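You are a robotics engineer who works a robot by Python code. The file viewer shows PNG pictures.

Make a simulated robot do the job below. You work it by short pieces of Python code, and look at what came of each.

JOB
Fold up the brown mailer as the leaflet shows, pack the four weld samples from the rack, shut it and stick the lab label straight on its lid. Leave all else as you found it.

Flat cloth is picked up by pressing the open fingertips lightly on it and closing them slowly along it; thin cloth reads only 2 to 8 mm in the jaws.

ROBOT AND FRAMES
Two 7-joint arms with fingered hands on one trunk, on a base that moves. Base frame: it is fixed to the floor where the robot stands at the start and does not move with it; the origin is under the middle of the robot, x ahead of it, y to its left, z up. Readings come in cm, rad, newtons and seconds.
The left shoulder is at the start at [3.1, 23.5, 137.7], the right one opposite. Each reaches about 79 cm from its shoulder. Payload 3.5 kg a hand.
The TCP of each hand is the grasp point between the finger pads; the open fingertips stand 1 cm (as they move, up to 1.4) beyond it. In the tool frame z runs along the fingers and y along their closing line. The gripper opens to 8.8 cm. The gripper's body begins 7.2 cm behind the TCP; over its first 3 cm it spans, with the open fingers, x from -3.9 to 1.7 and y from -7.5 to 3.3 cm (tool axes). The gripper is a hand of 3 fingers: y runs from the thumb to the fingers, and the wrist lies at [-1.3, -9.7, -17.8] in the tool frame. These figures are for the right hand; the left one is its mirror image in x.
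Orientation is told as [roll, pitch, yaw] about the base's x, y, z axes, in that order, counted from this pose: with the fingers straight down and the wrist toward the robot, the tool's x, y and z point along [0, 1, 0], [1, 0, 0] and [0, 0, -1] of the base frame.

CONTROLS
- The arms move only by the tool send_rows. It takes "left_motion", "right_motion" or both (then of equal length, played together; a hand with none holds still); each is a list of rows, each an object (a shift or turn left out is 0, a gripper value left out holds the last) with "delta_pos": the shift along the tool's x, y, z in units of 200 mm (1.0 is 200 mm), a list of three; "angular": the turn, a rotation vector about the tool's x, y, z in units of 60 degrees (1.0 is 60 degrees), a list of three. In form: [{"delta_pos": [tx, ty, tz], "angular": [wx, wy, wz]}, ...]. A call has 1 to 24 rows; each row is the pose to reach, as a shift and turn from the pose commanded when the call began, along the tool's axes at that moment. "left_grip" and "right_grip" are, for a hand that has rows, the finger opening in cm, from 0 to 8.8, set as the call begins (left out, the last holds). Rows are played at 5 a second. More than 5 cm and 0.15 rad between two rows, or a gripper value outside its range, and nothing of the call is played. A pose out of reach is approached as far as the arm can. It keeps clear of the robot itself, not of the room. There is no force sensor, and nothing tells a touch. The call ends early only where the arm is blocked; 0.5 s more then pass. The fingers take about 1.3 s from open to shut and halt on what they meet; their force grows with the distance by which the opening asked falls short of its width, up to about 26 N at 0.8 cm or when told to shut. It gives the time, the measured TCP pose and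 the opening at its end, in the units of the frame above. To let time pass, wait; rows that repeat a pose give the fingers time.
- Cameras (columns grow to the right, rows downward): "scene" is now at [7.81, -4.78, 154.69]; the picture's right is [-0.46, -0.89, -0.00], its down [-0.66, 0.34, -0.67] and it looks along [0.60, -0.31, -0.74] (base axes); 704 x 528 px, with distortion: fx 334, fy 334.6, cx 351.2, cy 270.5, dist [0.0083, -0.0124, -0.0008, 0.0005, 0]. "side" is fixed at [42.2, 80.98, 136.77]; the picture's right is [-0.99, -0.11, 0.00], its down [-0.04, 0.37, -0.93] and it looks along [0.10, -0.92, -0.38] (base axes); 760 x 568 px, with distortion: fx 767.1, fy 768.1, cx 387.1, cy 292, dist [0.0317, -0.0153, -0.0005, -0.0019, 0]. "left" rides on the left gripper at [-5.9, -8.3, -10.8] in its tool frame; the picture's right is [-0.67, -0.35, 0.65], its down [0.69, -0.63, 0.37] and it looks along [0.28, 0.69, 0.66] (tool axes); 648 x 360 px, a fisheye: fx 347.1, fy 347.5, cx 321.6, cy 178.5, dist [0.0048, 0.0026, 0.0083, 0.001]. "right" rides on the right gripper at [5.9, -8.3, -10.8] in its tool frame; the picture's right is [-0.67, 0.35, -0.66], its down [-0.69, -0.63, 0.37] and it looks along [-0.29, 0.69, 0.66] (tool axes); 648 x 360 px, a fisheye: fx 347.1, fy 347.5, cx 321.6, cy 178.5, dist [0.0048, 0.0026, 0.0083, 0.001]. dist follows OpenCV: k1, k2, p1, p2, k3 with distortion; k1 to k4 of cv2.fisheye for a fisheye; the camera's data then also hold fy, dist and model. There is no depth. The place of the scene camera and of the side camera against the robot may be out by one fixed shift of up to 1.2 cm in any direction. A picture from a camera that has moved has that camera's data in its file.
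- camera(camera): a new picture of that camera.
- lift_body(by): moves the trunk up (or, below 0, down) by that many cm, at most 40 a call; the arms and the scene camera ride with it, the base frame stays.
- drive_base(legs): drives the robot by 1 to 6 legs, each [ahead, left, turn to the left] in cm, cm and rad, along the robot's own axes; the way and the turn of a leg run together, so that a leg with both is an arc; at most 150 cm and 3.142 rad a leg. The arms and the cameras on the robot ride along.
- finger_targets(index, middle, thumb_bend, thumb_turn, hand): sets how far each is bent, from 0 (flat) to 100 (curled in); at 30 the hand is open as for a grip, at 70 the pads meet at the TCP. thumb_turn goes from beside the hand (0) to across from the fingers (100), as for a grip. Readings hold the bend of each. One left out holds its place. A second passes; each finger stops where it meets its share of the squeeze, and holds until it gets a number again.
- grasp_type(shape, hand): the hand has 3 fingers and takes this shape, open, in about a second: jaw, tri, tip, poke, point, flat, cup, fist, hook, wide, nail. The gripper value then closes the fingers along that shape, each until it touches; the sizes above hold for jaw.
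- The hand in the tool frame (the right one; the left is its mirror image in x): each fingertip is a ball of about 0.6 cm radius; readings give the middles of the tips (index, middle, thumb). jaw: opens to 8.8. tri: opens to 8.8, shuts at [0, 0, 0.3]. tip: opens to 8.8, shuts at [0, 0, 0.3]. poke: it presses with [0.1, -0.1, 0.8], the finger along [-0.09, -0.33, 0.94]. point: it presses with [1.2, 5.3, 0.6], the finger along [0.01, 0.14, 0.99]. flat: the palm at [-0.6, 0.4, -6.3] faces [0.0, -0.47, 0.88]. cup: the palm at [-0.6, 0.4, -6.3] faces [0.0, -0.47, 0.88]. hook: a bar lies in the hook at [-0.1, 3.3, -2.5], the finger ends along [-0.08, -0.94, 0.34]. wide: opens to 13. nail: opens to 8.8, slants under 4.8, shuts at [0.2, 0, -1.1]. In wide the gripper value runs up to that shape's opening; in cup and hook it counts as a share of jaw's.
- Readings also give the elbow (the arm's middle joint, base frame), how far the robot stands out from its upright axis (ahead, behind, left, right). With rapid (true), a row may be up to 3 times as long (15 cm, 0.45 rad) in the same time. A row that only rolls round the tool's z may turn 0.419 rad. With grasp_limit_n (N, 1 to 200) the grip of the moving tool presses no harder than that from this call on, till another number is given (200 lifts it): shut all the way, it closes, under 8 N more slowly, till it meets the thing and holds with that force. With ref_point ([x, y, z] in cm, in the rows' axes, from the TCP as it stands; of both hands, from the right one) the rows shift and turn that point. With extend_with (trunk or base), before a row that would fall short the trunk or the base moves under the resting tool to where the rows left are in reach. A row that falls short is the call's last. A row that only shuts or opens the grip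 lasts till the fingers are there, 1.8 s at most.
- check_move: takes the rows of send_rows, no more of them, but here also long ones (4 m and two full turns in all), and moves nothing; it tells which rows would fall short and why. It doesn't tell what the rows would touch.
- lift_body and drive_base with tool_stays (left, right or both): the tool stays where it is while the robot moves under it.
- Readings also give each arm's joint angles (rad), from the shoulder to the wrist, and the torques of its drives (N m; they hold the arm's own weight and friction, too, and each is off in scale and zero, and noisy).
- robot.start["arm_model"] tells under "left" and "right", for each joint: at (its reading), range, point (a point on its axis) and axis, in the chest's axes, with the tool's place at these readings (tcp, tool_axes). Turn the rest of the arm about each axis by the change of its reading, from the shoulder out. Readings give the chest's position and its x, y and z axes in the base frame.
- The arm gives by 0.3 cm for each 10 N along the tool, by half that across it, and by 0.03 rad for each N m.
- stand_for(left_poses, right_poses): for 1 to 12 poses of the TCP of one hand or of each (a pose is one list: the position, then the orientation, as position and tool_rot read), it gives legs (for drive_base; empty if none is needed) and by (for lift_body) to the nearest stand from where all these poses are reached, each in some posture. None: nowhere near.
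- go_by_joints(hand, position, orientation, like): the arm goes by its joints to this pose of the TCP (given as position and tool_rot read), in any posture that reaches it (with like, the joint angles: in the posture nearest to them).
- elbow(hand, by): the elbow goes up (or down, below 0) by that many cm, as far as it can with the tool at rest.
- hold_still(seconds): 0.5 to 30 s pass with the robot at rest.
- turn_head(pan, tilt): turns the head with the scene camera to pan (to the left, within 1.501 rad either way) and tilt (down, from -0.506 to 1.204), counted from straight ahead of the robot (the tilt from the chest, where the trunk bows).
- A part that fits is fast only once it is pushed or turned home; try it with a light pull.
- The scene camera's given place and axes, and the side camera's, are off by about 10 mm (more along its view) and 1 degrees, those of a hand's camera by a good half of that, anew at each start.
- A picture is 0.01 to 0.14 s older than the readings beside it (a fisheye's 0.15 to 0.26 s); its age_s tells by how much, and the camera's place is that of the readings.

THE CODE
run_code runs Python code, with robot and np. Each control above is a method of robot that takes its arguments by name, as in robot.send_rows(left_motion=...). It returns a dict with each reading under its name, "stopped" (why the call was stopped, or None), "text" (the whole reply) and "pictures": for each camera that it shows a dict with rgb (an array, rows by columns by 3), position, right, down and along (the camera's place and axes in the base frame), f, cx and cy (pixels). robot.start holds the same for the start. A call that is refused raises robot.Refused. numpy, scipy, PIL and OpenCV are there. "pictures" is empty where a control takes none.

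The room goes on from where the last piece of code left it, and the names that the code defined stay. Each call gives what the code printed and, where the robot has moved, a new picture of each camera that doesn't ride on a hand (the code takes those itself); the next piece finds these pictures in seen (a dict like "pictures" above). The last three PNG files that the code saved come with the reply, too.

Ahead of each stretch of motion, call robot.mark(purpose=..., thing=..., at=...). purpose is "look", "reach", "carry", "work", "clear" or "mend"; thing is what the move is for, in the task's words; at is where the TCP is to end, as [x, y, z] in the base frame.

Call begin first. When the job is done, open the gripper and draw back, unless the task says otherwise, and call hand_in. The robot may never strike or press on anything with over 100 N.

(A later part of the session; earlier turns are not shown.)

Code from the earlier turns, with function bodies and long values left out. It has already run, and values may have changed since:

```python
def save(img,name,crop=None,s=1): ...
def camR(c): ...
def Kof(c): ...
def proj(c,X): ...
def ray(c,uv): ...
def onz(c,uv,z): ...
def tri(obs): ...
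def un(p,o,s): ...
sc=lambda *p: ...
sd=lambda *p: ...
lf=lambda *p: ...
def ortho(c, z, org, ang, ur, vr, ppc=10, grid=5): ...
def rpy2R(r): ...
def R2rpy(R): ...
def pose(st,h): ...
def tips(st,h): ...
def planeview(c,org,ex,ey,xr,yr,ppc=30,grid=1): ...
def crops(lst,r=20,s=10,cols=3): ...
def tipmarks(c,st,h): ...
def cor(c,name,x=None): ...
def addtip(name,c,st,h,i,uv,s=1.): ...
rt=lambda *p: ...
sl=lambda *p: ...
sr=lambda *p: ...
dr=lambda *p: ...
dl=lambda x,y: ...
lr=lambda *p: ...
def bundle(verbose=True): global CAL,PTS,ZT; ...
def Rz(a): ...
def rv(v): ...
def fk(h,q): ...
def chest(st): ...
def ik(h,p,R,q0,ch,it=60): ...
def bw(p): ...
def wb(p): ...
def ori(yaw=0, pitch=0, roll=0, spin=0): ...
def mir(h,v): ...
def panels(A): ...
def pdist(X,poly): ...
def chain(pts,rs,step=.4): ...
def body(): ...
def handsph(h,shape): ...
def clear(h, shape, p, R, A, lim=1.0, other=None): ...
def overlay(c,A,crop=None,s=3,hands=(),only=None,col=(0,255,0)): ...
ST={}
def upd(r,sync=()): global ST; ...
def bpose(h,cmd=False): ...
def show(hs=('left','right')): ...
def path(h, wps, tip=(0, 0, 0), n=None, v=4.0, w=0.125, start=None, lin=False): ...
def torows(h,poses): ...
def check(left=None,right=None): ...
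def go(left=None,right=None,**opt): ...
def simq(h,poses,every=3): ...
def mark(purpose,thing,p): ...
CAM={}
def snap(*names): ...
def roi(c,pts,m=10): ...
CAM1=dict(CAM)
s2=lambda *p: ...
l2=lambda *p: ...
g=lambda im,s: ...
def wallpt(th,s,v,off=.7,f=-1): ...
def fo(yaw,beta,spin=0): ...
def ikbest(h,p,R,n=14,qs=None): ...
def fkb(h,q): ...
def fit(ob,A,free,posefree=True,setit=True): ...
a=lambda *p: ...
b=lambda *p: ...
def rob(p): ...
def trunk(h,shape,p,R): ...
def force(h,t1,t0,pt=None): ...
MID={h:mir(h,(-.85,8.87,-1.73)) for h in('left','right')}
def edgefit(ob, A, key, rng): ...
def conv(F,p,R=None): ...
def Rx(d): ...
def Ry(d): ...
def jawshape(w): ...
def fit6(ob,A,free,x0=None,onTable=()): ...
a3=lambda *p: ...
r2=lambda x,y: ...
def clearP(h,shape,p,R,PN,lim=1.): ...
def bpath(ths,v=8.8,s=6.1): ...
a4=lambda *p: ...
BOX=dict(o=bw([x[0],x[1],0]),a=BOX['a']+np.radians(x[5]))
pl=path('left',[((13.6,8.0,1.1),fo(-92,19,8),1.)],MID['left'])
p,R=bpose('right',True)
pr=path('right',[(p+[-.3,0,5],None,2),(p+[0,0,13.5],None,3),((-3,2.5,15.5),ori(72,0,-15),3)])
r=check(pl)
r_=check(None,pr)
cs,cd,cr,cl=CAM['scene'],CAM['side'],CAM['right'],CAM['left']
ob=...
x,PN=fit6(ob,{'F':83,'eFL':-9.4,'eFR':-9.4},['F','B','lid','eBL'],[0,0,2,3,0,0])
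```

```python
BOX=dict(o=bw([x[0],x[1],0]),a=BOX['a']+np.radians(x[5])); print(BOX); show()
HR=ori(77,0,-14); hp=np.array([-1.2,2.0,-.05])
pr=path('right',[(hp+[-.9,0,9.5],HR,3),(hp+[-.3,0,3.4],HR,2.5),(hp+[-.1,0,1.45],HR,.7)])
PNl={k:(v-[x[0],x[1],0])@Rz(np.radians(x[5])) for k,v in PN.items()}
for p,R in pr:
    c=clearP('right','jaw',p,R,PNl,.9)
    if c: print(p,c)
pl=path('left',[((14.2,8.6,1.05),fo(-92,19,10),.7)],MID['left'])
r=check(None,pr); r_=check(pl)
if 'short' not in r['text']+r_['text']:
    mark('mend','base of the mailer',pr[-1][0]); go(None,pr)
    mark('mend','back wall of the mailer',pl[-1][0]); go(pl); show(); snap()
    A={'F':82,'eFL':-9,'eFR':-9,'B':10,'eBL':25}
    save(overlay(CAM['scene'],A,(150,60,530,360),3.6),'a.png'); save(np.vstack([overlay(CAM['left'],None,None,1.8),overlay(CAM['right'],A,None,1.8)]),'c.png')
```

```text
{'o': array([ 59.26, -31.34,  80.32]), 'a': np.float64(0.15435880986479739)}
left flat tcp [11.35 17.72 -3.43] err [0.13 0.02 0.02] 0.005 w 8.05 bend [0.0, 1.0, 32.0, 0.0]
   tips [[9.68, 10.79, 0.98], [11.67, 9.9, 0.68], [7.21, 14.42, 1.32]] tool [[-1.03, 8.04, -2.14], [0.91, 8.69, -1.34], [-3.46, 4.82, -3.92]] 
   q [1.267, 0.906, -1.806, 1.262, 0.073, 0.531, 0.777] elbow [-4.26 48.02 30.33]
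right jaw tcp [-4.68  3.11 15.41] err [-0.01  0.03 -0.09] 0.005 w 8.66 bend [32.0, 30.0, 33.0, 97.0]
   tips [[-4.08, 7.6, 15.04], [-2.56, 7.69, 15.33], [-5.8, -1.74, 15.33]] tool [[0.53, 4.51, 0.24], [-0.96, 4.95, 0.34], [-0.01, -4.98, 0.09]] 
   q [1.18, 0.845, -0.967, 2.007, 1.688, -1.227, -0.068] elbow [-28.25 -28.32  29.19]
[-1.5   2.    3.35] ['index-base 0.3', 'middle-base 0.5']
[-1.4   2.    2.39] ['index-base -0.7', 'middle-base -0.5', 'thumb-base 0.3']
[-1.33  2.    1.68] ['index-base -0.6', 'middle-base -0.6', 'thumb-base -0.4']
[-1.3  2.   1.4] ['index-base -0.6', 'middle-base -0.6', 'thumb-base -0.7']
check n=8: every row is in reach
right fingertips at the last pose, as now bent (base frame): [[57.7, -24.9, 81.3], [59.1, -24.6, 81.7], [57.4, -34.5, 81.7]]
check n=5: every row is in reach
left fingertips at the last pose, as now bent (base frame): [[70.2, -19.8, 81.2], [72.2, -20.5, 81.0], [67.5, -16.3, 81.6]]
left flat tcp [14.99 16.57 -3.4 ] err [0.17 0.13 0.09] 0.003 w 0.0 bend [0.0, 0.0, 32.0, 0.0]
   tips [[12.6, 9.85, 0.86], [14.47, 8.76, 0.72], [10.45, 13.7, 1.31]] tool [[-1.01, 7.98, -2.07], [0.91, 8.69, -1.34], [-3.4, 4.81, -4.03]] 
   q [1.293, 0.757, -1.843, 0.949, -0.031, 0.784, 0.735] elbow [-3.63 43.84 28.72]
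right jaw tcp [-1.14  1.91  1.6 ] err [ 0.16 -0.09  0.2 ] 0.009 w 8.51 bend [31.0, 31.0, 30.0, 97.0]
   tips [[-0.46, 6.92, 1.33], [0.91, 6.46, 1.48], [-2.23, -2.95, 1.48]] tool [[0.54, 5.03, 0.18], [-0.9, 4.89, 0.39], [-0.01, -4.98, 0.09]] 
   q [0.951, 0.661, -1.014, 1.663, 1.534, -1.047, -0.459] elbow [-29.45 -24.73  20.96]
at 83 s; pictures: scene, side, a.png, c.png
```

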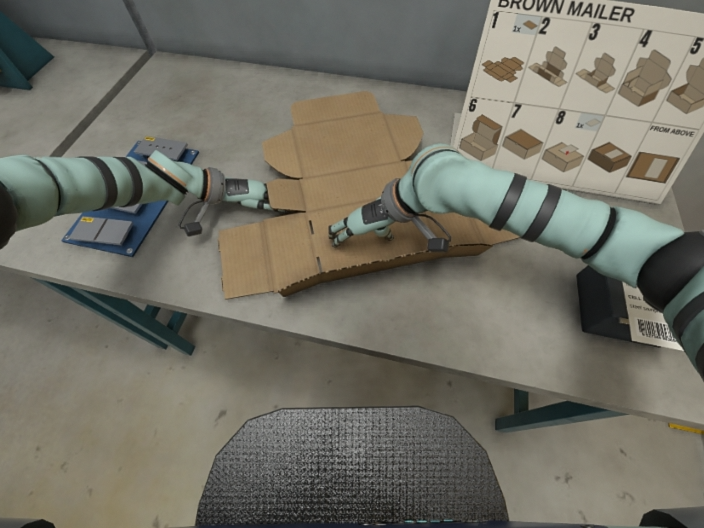

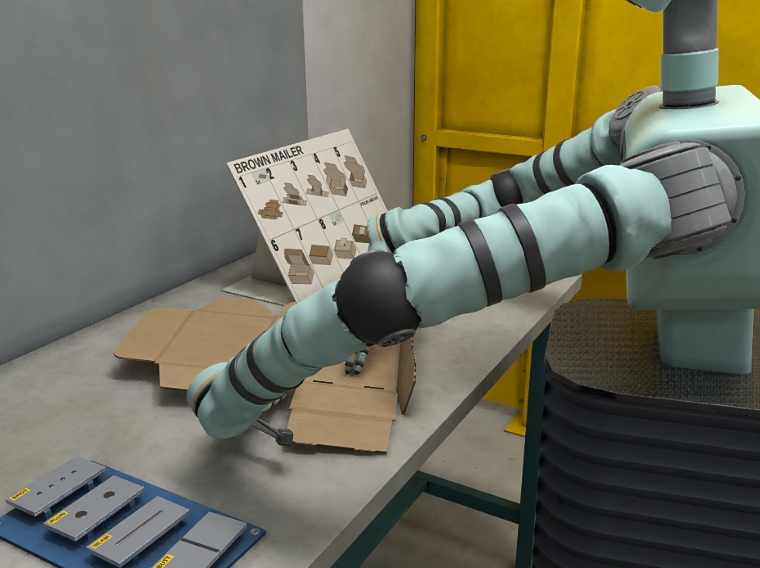

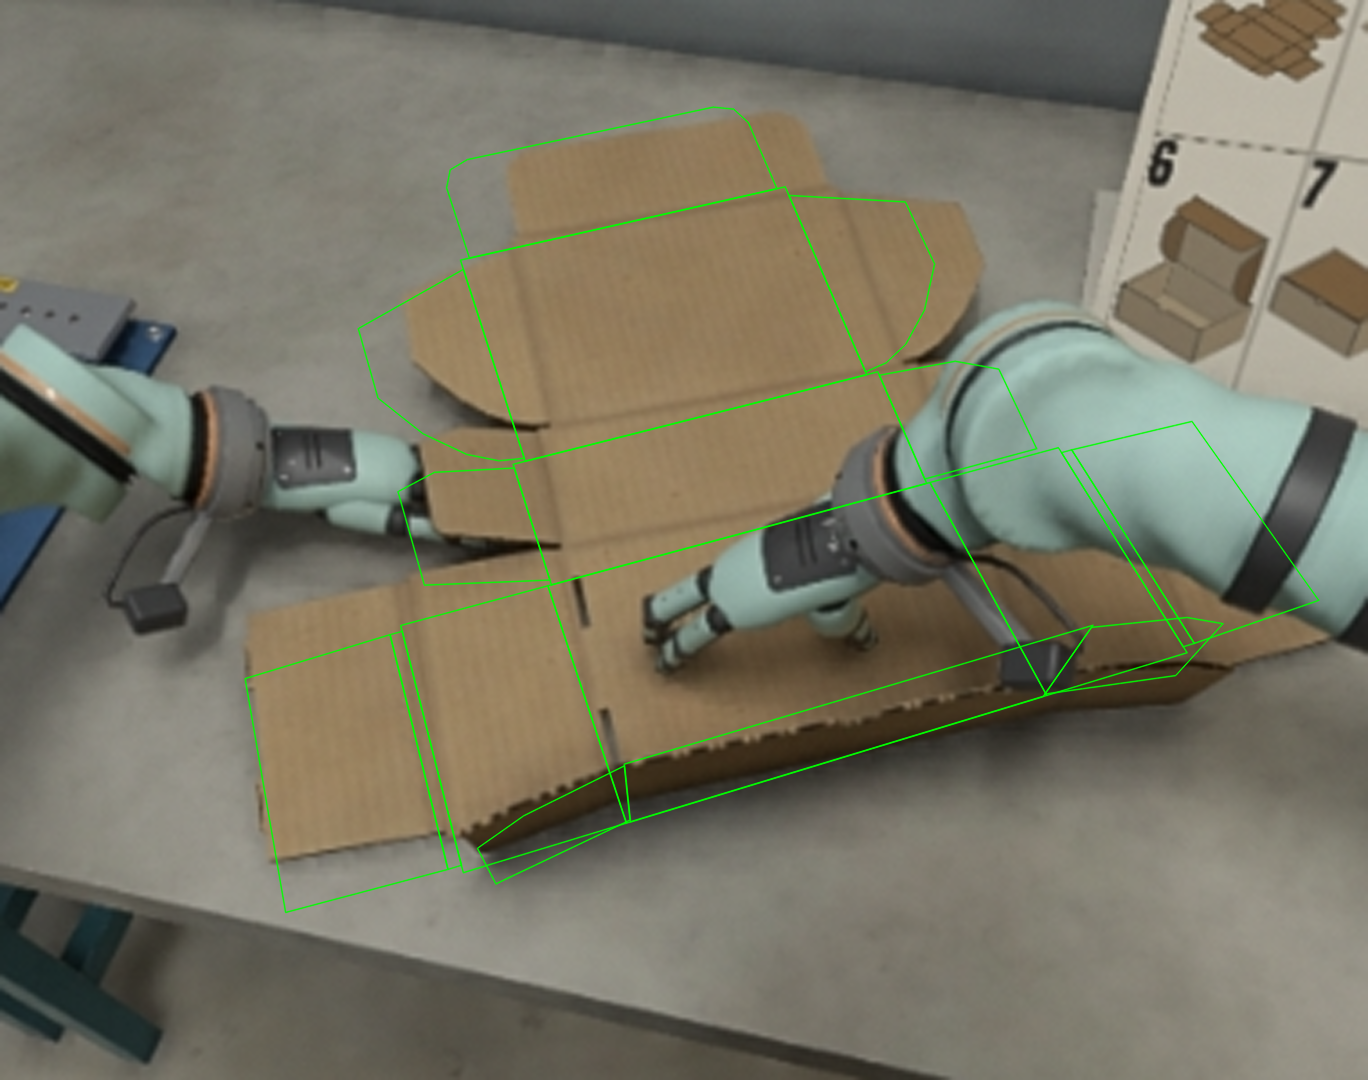

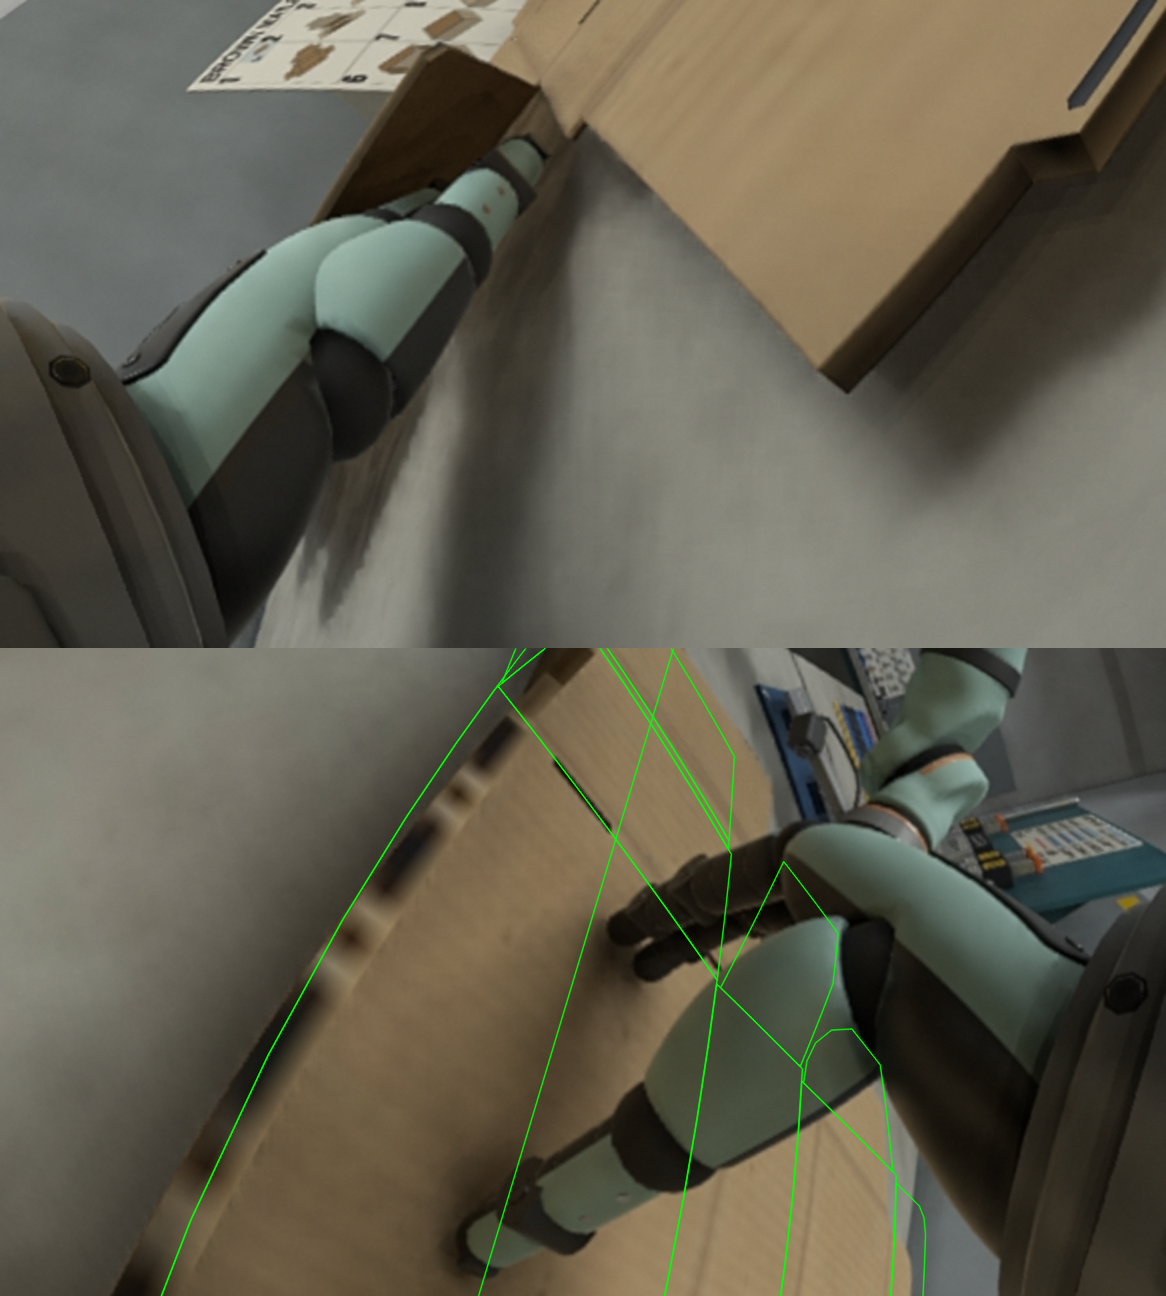

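```python
snap(); cs,cd,cr,cl=CAM['scene'],CAM['side'],CAM['right'],CAM['left']
ob=[(cs,'iL',2,a4(246,616)),(cs,'iL',3,a4(271,860)),(cs,'base',2,a4(560,547)),(cs,'lid',1,a4(548,425)),(cs,'lid',0,a4(906,361)),
(cs,'dL',5,a4(405,297)),(cs,'dR',5,a4(960,203)),(cs,'eBL',1,a4(436,535)),(cs,'eBL',2,a4(422,445)),(cs,'eFL',2,a4(462,832)),(cs,'tuck',1,a4(518,237)),(cs,'tuck',0,a4(828,187)),(cs,'eFR',1,a4(1183,702)),(cs,'eFR',2,a4(1236,668)),
(cd,'iL',3,(387,452)),(cd,'dL',5,(160,386)),(cl,'iL',2,l2(820,368)),(cl,'base',2,l2(540,86))]
x,PN=fit6(ob,{'F':83,'eFL':-9.4,'eFR':-9.4},['F','B','lid','eBL'],[0,0,1,0,-4,-4])
BOX=dict(o=bw([x[0],x[1],0]),a=BOX['a']+np.radians(x[5])); print(BOX)
p,R=bpose('right',True); hp=np.array([p[0]+.1,p[1],-.05])
pl=path('left',[(wallpt(30,6.2,8.3,1.1,1),fo(-90,19,16))],MID['left'],n=5); pr=path('right',[(hp,None,.4)],n=5)
print(bpose('left',True)[0]+bpose('left',True)[1]@MID['left'],pl[-1][0]+pl[-1][1]@MID['left'],hp)
mark('work','back wall of the mailer',pl[-1][0]); go(pl,pr); show(); snap()
A={'F':80,'eFL':-9,'eFR':-9,'B':30,'eBL':25}
save(overlay(CAM['scene'],A,(150,60,530,360),3.6),'a.png'); save(np.vstack([overlay(CAM['left'],A,None,1.8),overlay(CAM['right'],A,None,1.8)]),'c.png')
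```

```text
pos [ 0.1  -0.59  0.71] rpy [ 0.47 -6.   -5.24] {'F': 80.6, 'B': 1.1, 'lid': -2.8, 'eBL': 22.3} res [1.8 1.6 0.7 1.3 0.6 0.7 1.4 0.4 1.  1.7 0.5 0.7 0.5 0.2 1.8 1.1 0.3 1.6]
{'o': array([ 59.45, -31.91,  80.32]), 'a': np.float64(0.06297004017512635)}
[13.2  10.44  1.05] [13.42  8.3   2.05] [-1.53  2.45 -0.05]
left flat tcp [14.61 16.38 -2.74] err [ 0.13  0.25 -0.32] 0.016 w 0.0 bend [2.0, 2.0, 32.0, 0.0]
   tips [[11.89, 9.68, 0.77], [13.71, 8.59, 0.99], [9.62, 13.46, 1.45]] tool [[-1.03, 7.79, -1.7], [0.89, 8.56, -1.15], [-3.4, 4.81, -4.03]] 
   q [1.316, 0.684, -1.84, 0.845, -0.093, 0.843, 0.658] elbow [-7.6  41.2  28.44]
right jaw tcp [-1.44  2.41  0.78] err [ 0.09 -0.04  0.83] 0.024 w 8.49 bend [32.0, 32.0, 26.0, 97.0]
   tips [[-1.17, 7.24, 0.6], [0.34, 7.04, 0.76], [-2.14, -2.74, 0.48]] tool [[0.47, 4.82, 0.16], [-1.04, 4.84, 0.39], [0.01, -5.2, 0.2]] 
   q [0.932, 0.653, -1.009, 1.641, 1.529, -1.021, -0.494] elbow [-27.08 -26.65  20.31]
at 85 s; pictures: scene, side, a.png, c.png
```

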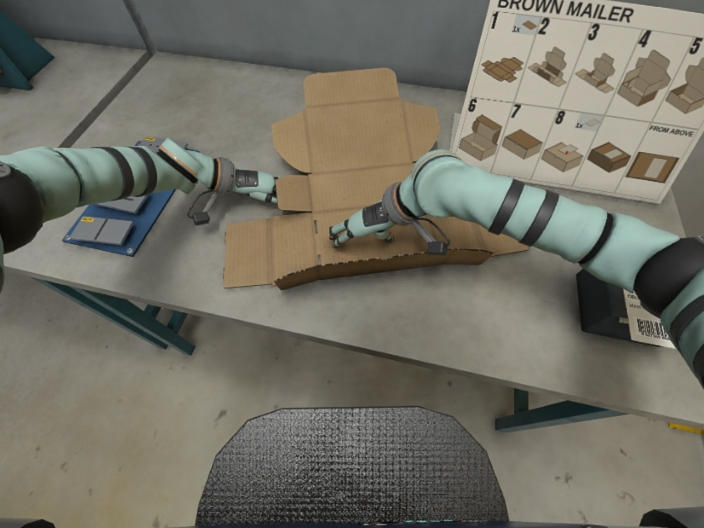

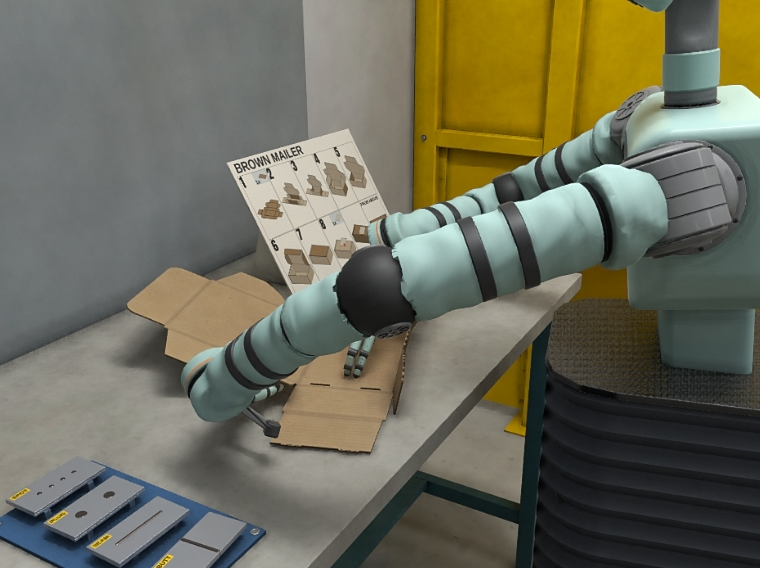

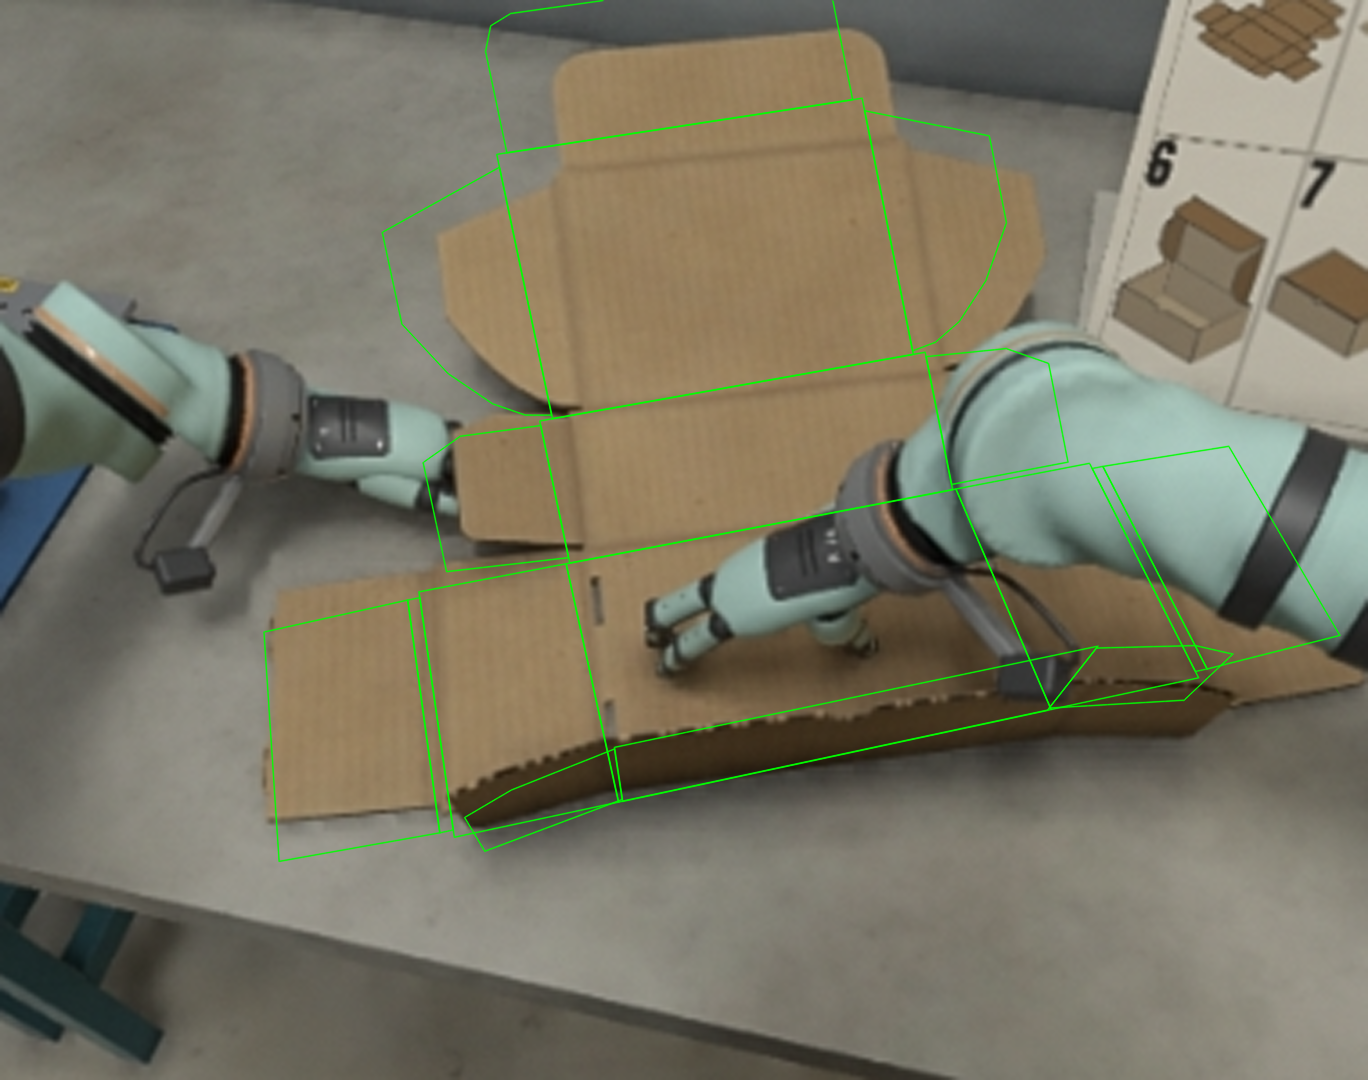

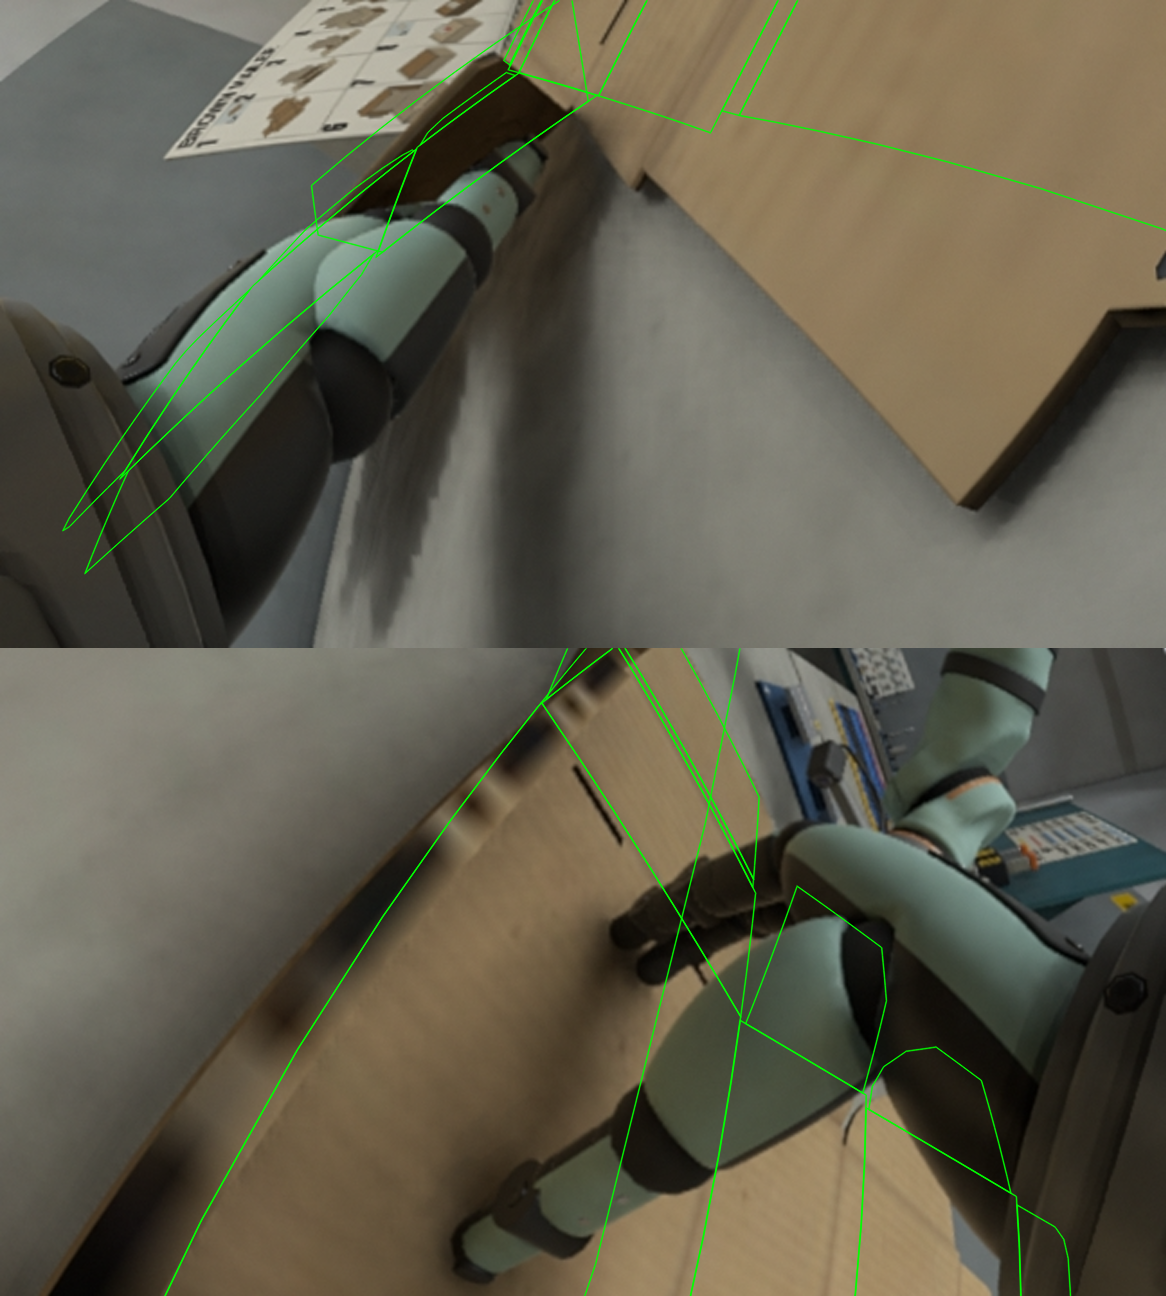

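```python
snap(); cs,cd,cr,cl=CAM['scene'],CAM['side'],CAM['right'],CAM['left']
ob=[(cs,'iL',2,a4(278,591)),(cs,'iL',3,a4(269,822)),(cs,'base',2,a4(583,547)),(cs,'lid',1,a4(580,407)),(cs,'iR',3,a4(1364,683)),
(cs,'dL',5,a4(438,236)),(cs,'dR',5,a4(1030,175)),(cs,'eBL',1,a4(463,537)),(cs,'eBL',2,a4(454,433)),(cs,'eFL',2,a4(447,796)),(cs,'eFL',1,a4(472,826)),(cs,'tuck',1,a4(563,171)),(cs,'tuck',0,a4(897,138)),(cs,'eFR',1,a4(1190,736)),(cs,'eFR',2,a4(1237,702)),
(cd,'iL',3,(370,451)),(cd,'iL',2,(271,444.5)),(cd,'dL',5,(166,350)),(cl,'iL',2,l2(960,504)),(cl,'base',2,l2(573,107))]
x,PN=fit6(ob,{'F':80,'eFL':-9.4,'eFR':-9.4,'B':25},['F','B','lid','eBL'],[0,0,0,0,0,-4])
BOX=dict(o=bw([x[0],x[1],0]),a=BOX['a']+np.radians(x[5])); print(BOX); show()
A=dict(F=x[6],B=x[7],lid=x[8],eBL=x[9],eFL=-9,eFR=-9)
print(clear('right','jaw',*bpose('right'),A,1.5)); print(clear('left','flat',*bpose('left'),A,1.))
print('shoulders',fkb('left',ST['left_joint angles'])[2][1],fkb('right',ST['right_joint angles'])[2][1], 'leaflet',wb([72.6,-50.9,80]))
```

```text
pos [-0.43 -0.32  0.22] rpy [ 0.13 -0.36 -5.73] {'F': 77.8, 'B': 26.3, 'lid': -7.8, 'eBL': 29.1} res [0.8 1.6 0.  1.  1.2 1.7 0.9 0.7 1.  0.2 0.5 0.9 0.8 0.7 1.  1.6 3.7 2.3 0.6 1. ]
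{'o': array([ 59.04, -32.26,  80.32]), 'a': np.float64(-0.037010822806591306)}
left flat tcp [13.3  18.11 -2.74] err [ 0.11  0.26 -0.32] 0.016 w 0.0 bend [2.0, 2.0, 32.0, 0.0]
   tips [[11.26, 11.18, 0.77], [13.19, 10.28, 0.99], [8.62, 14.72, 1.45]] tool [[-1.03, 7.79, -1.7], [0.89, 8.56, -1.15], [-3.4, 4.81, -4.03]] 
   q [1.316, 0.684, -1.84, 0.845, -0.093, 0.843, 0.658] elbow [-11.28  40.6   28.44]
right jaw tcp [-1.28  2.61  0.78] err [ 0.1  -0.03  0.83] 0.024 w 8.49 bend [32.0, 32.0, 26.0, 97.0]
   tips [[-1.48, 7.45, 0.6], [0.03, 7.4, 0.76], [-1.46, -2.58, 0.48]] tool [[0.47, 4.82, 0.16], [-1.04, 4.84, 0.39], [0.01, -5.2, 0.2]] 
   q [0.932, 0.653, -1.009, 1.641, 1.529, -1.021, -0.494] elbow [-23.89 -28.85  20.31]
['cam-F 0.8', 'index-base -0.0', 'index-table 0.2', 'middle-base 0.2', 'middle-table 0.4', 'thumb-base -0.0', 'thumb-table 0.2']
['palm-eBL 0.3', 'index-B -0.2', 'index-eBL -0.2', 'index-table 0.8', 'middle-B -0.1', 'middle-eBL -0.1', 'thumb-eBL 0.3']
shoulders [-38.96  33.55  36.91] [-44.81 -13.49  36.41] leaflet [ 14.24 -18.13  -0.32]
at 85 s; pictures: none, as the robot has not moved
```

```python
import inspect
names=[n for n,v in list(globals().items()) if callable(v) and getattr(v,'__module__',None) in (None,'__main__','builtins') or (callable(v) and hasattr(v,'__code__') and 'site-packages' not in v.__code__.co_filename)]
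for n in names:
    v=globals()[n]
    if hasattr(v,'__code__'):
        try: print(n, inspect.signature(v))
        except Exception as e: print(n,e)
print(A); print(BOX)
show()
snap('scene','side','left','right')
save(CAM['scene']['rgb'],'s1',None,1.6)
save(CAM['side']['rgb'],'s2',None,1.5)
```

```text
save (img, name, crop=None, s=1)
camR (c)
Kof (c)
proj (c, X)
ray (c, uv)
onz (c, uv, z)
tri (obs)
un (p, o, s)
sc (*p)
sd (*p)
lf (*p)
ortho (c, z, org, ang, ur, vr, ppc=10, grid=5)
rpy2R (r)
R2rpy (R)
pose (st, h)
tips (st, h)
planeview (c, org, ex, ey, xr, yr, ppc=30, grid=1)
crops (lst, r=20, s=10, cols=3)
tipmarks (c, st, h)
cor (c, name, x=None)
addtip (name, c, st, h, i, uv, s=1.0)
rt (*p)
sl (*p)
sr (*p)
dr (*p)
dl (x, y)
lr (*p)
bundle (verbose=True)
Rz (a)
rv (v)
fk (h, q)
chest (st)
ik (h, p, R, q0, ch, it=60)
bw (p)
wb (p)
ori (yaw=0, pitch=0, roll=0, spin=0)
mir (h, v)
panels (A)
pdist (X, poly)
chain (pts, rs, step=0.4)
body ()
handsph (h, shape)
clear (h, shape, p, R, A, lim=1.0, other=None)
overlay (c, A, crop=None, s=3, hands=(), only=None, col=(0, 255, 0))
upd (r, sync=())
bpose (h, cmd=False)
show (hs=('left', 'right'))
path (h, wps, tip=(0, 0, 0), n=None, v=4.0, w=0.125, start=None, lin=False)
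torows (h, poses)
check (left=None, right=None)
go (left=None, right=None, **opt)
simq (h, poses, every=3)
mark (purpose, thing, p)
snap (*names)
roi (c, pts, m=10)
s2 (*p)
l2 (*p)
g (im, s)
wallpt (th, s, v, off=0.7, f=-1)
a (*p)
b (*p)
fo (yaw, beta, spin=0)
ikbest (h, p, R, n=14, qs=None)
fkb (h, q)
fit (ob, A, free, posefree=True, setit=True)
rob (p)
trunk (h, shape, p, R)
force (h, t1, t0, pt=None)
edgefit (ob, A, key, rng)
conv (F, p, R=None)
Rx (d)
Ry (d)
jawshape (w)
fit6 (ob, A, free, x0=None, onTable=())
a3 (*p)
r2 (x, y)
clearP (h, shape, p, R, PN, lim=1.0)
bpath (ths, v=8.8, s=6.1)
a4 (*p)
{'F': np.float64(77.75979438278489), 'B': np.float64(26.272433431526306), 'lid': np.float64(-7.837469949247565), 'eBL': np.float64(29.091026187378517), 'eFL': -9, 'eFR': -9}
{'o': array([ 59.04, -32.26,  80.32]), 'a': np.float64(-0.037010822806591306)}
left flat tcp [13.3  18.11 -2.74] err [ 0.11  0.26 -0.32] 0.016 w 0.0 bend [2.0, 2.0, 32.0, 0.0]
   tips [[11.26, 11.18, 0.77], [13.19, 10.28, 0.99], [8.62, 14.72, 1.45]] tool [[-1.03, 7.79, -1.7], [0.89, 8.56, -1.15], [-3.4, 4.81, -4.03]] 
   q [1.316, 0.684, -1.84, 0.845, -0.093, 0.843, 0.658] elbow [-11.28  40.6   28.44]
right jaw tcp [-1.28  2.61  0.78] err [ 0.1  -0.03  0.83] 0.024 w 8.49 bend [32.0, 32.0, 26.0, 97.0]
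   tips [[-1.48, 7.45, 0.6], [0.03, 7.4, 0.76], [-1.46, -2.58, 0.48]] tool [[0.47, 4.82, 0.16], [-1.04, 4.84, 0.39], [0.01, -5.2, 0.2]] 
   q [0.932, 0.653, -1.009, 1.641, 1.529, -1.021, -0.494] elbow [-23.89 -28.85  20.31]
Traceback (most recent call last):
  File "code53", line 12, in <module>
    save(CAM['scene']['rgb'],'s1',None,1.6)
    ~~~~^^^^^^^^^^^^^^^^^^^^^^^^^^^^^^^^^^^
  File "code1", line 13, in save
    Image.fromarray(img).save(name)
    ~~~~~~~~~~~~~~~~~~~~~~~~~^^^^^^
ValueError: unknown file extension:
at 85 s; pictures: none, as the robot has not moved
```

```python
save(CAM['scene']['rgb'],'s1.png',None,2)
save(CAM['side']['rgb'],'s2.png',None,1.5)
save(np.vstack([CAM['left']['rgb'],CAM['right']['rgb']]),'s3.png',None,1.8)
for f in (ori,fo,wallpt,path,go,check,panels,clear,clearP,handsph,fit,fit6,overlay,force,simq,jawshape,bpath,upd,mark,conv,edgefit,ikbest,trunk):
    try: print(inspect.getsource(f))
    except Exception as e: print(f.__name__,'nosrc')
```

```text
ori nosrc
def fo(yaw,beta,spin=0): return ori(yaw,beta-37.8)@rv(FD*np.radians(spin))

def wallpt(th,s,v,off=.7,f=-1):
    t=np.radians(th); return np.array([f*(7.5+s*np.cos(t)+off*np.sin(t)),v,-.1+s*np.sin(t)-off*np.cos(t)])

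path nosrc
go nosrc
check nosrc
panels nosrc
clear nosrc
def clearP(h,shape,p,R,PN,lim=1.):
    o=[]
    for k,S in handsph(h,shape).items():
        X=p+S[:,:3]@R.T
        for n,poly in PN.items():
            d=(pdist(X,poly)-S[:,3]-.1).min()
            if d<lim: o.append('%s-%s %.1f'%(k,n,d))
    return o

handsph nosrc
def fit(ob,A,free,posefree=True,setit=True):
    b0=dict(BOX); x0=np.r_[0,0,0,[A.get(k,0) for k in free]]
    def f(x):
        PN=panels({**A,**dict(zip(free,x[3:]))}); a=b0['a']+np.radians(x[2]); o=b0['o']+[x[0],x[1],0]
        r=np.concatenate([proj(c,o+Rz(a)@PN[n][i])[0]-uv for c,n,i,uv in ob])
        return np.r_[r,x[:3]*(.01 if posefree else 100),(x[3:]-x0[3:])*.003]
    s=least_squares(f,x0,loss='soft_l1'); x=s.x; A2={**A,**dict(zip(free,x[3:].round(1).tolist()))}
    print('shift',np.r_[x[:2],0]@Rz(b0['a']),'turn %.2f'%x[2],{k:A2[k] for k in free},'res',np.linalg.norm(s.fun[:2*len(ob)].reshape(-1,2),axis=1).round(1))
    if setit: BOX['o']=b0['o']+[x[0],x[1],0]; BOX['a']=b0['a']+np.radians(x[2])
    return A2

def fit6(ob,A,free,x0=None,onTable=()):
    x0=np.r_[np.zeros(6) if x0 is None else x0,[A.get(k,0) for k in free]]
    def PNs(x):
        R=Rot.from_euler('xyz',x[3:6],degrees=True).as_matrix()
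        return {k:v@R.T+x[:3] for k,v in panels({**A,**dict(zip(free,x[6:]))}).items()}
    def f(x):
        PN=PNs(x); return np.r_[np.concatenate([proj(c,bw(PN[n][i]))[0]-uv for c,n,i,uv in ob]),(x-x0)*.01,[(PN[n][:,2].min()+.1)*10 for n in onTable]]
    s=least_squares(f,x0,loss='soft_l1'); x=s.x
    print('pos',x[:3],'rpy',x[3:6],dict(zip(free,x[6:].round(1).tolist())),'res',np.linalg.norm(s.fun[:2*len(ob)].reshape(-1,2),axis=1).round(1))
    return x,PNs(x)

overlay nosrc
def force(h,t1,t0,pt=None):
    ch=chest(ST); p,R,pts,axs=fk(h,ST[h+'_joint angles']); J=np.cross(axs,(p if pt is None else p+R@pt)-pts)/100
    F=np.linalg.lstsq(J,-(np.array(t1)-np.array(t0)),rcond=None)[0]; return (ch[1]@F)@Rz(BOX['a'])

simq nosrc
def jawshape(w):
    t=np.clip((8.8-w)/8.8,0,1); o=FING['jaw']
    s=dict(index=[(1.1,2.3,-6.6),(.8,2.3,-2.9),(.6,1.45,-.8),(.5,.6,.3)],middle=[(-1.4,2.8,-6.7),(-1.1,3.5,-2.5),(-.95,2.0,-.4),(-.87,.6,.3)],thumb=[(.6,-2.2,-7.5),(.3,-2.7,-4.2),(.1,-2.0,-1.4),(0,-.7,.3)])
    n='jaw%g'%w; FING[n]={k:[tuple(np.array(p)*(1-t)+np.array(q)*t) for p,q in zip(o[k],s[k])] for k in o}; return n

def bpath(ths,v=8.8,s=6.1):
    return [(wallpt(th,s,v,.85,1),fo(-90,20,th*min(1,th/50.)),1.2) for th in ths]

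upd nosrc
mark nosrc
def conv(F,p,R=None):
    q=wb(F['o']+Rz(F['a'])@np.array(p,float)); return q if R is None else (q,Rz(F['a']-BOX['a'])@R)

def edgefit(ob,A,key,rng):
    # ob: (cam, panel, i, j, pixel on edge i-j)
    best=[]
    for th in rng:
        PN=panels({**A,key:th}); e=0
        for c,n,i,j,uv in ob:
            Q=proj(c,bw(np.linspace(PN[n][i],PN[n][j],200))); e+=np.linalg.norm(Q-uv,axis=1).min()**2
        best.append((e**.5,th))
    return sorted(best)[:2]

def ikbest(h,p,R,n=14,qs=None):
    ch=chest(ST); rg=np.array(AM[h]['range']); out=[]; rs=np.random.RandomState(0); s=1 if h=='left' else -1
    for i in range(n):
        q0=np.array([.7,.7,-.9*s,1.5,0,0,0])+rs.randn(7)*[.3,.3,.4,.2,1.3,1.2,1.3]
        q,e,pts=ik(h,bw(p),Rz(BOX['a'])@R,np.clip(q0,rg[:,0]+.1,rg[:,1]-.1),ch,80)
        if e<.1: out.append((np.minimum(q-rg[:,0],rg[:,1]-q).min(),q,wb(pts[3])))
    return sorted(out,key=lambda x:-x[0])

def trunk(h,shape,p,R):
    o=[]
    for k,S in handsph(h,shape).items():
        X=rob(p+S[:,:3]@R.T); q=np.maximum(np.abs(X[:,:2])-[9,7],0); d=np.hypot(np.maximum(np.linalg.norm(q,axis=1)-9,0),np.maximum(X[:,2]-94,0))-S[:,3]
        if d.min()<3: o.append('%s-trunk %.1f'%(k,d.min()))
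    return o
at 85 s; pictures: s1.png, s2.png, s3.png
```

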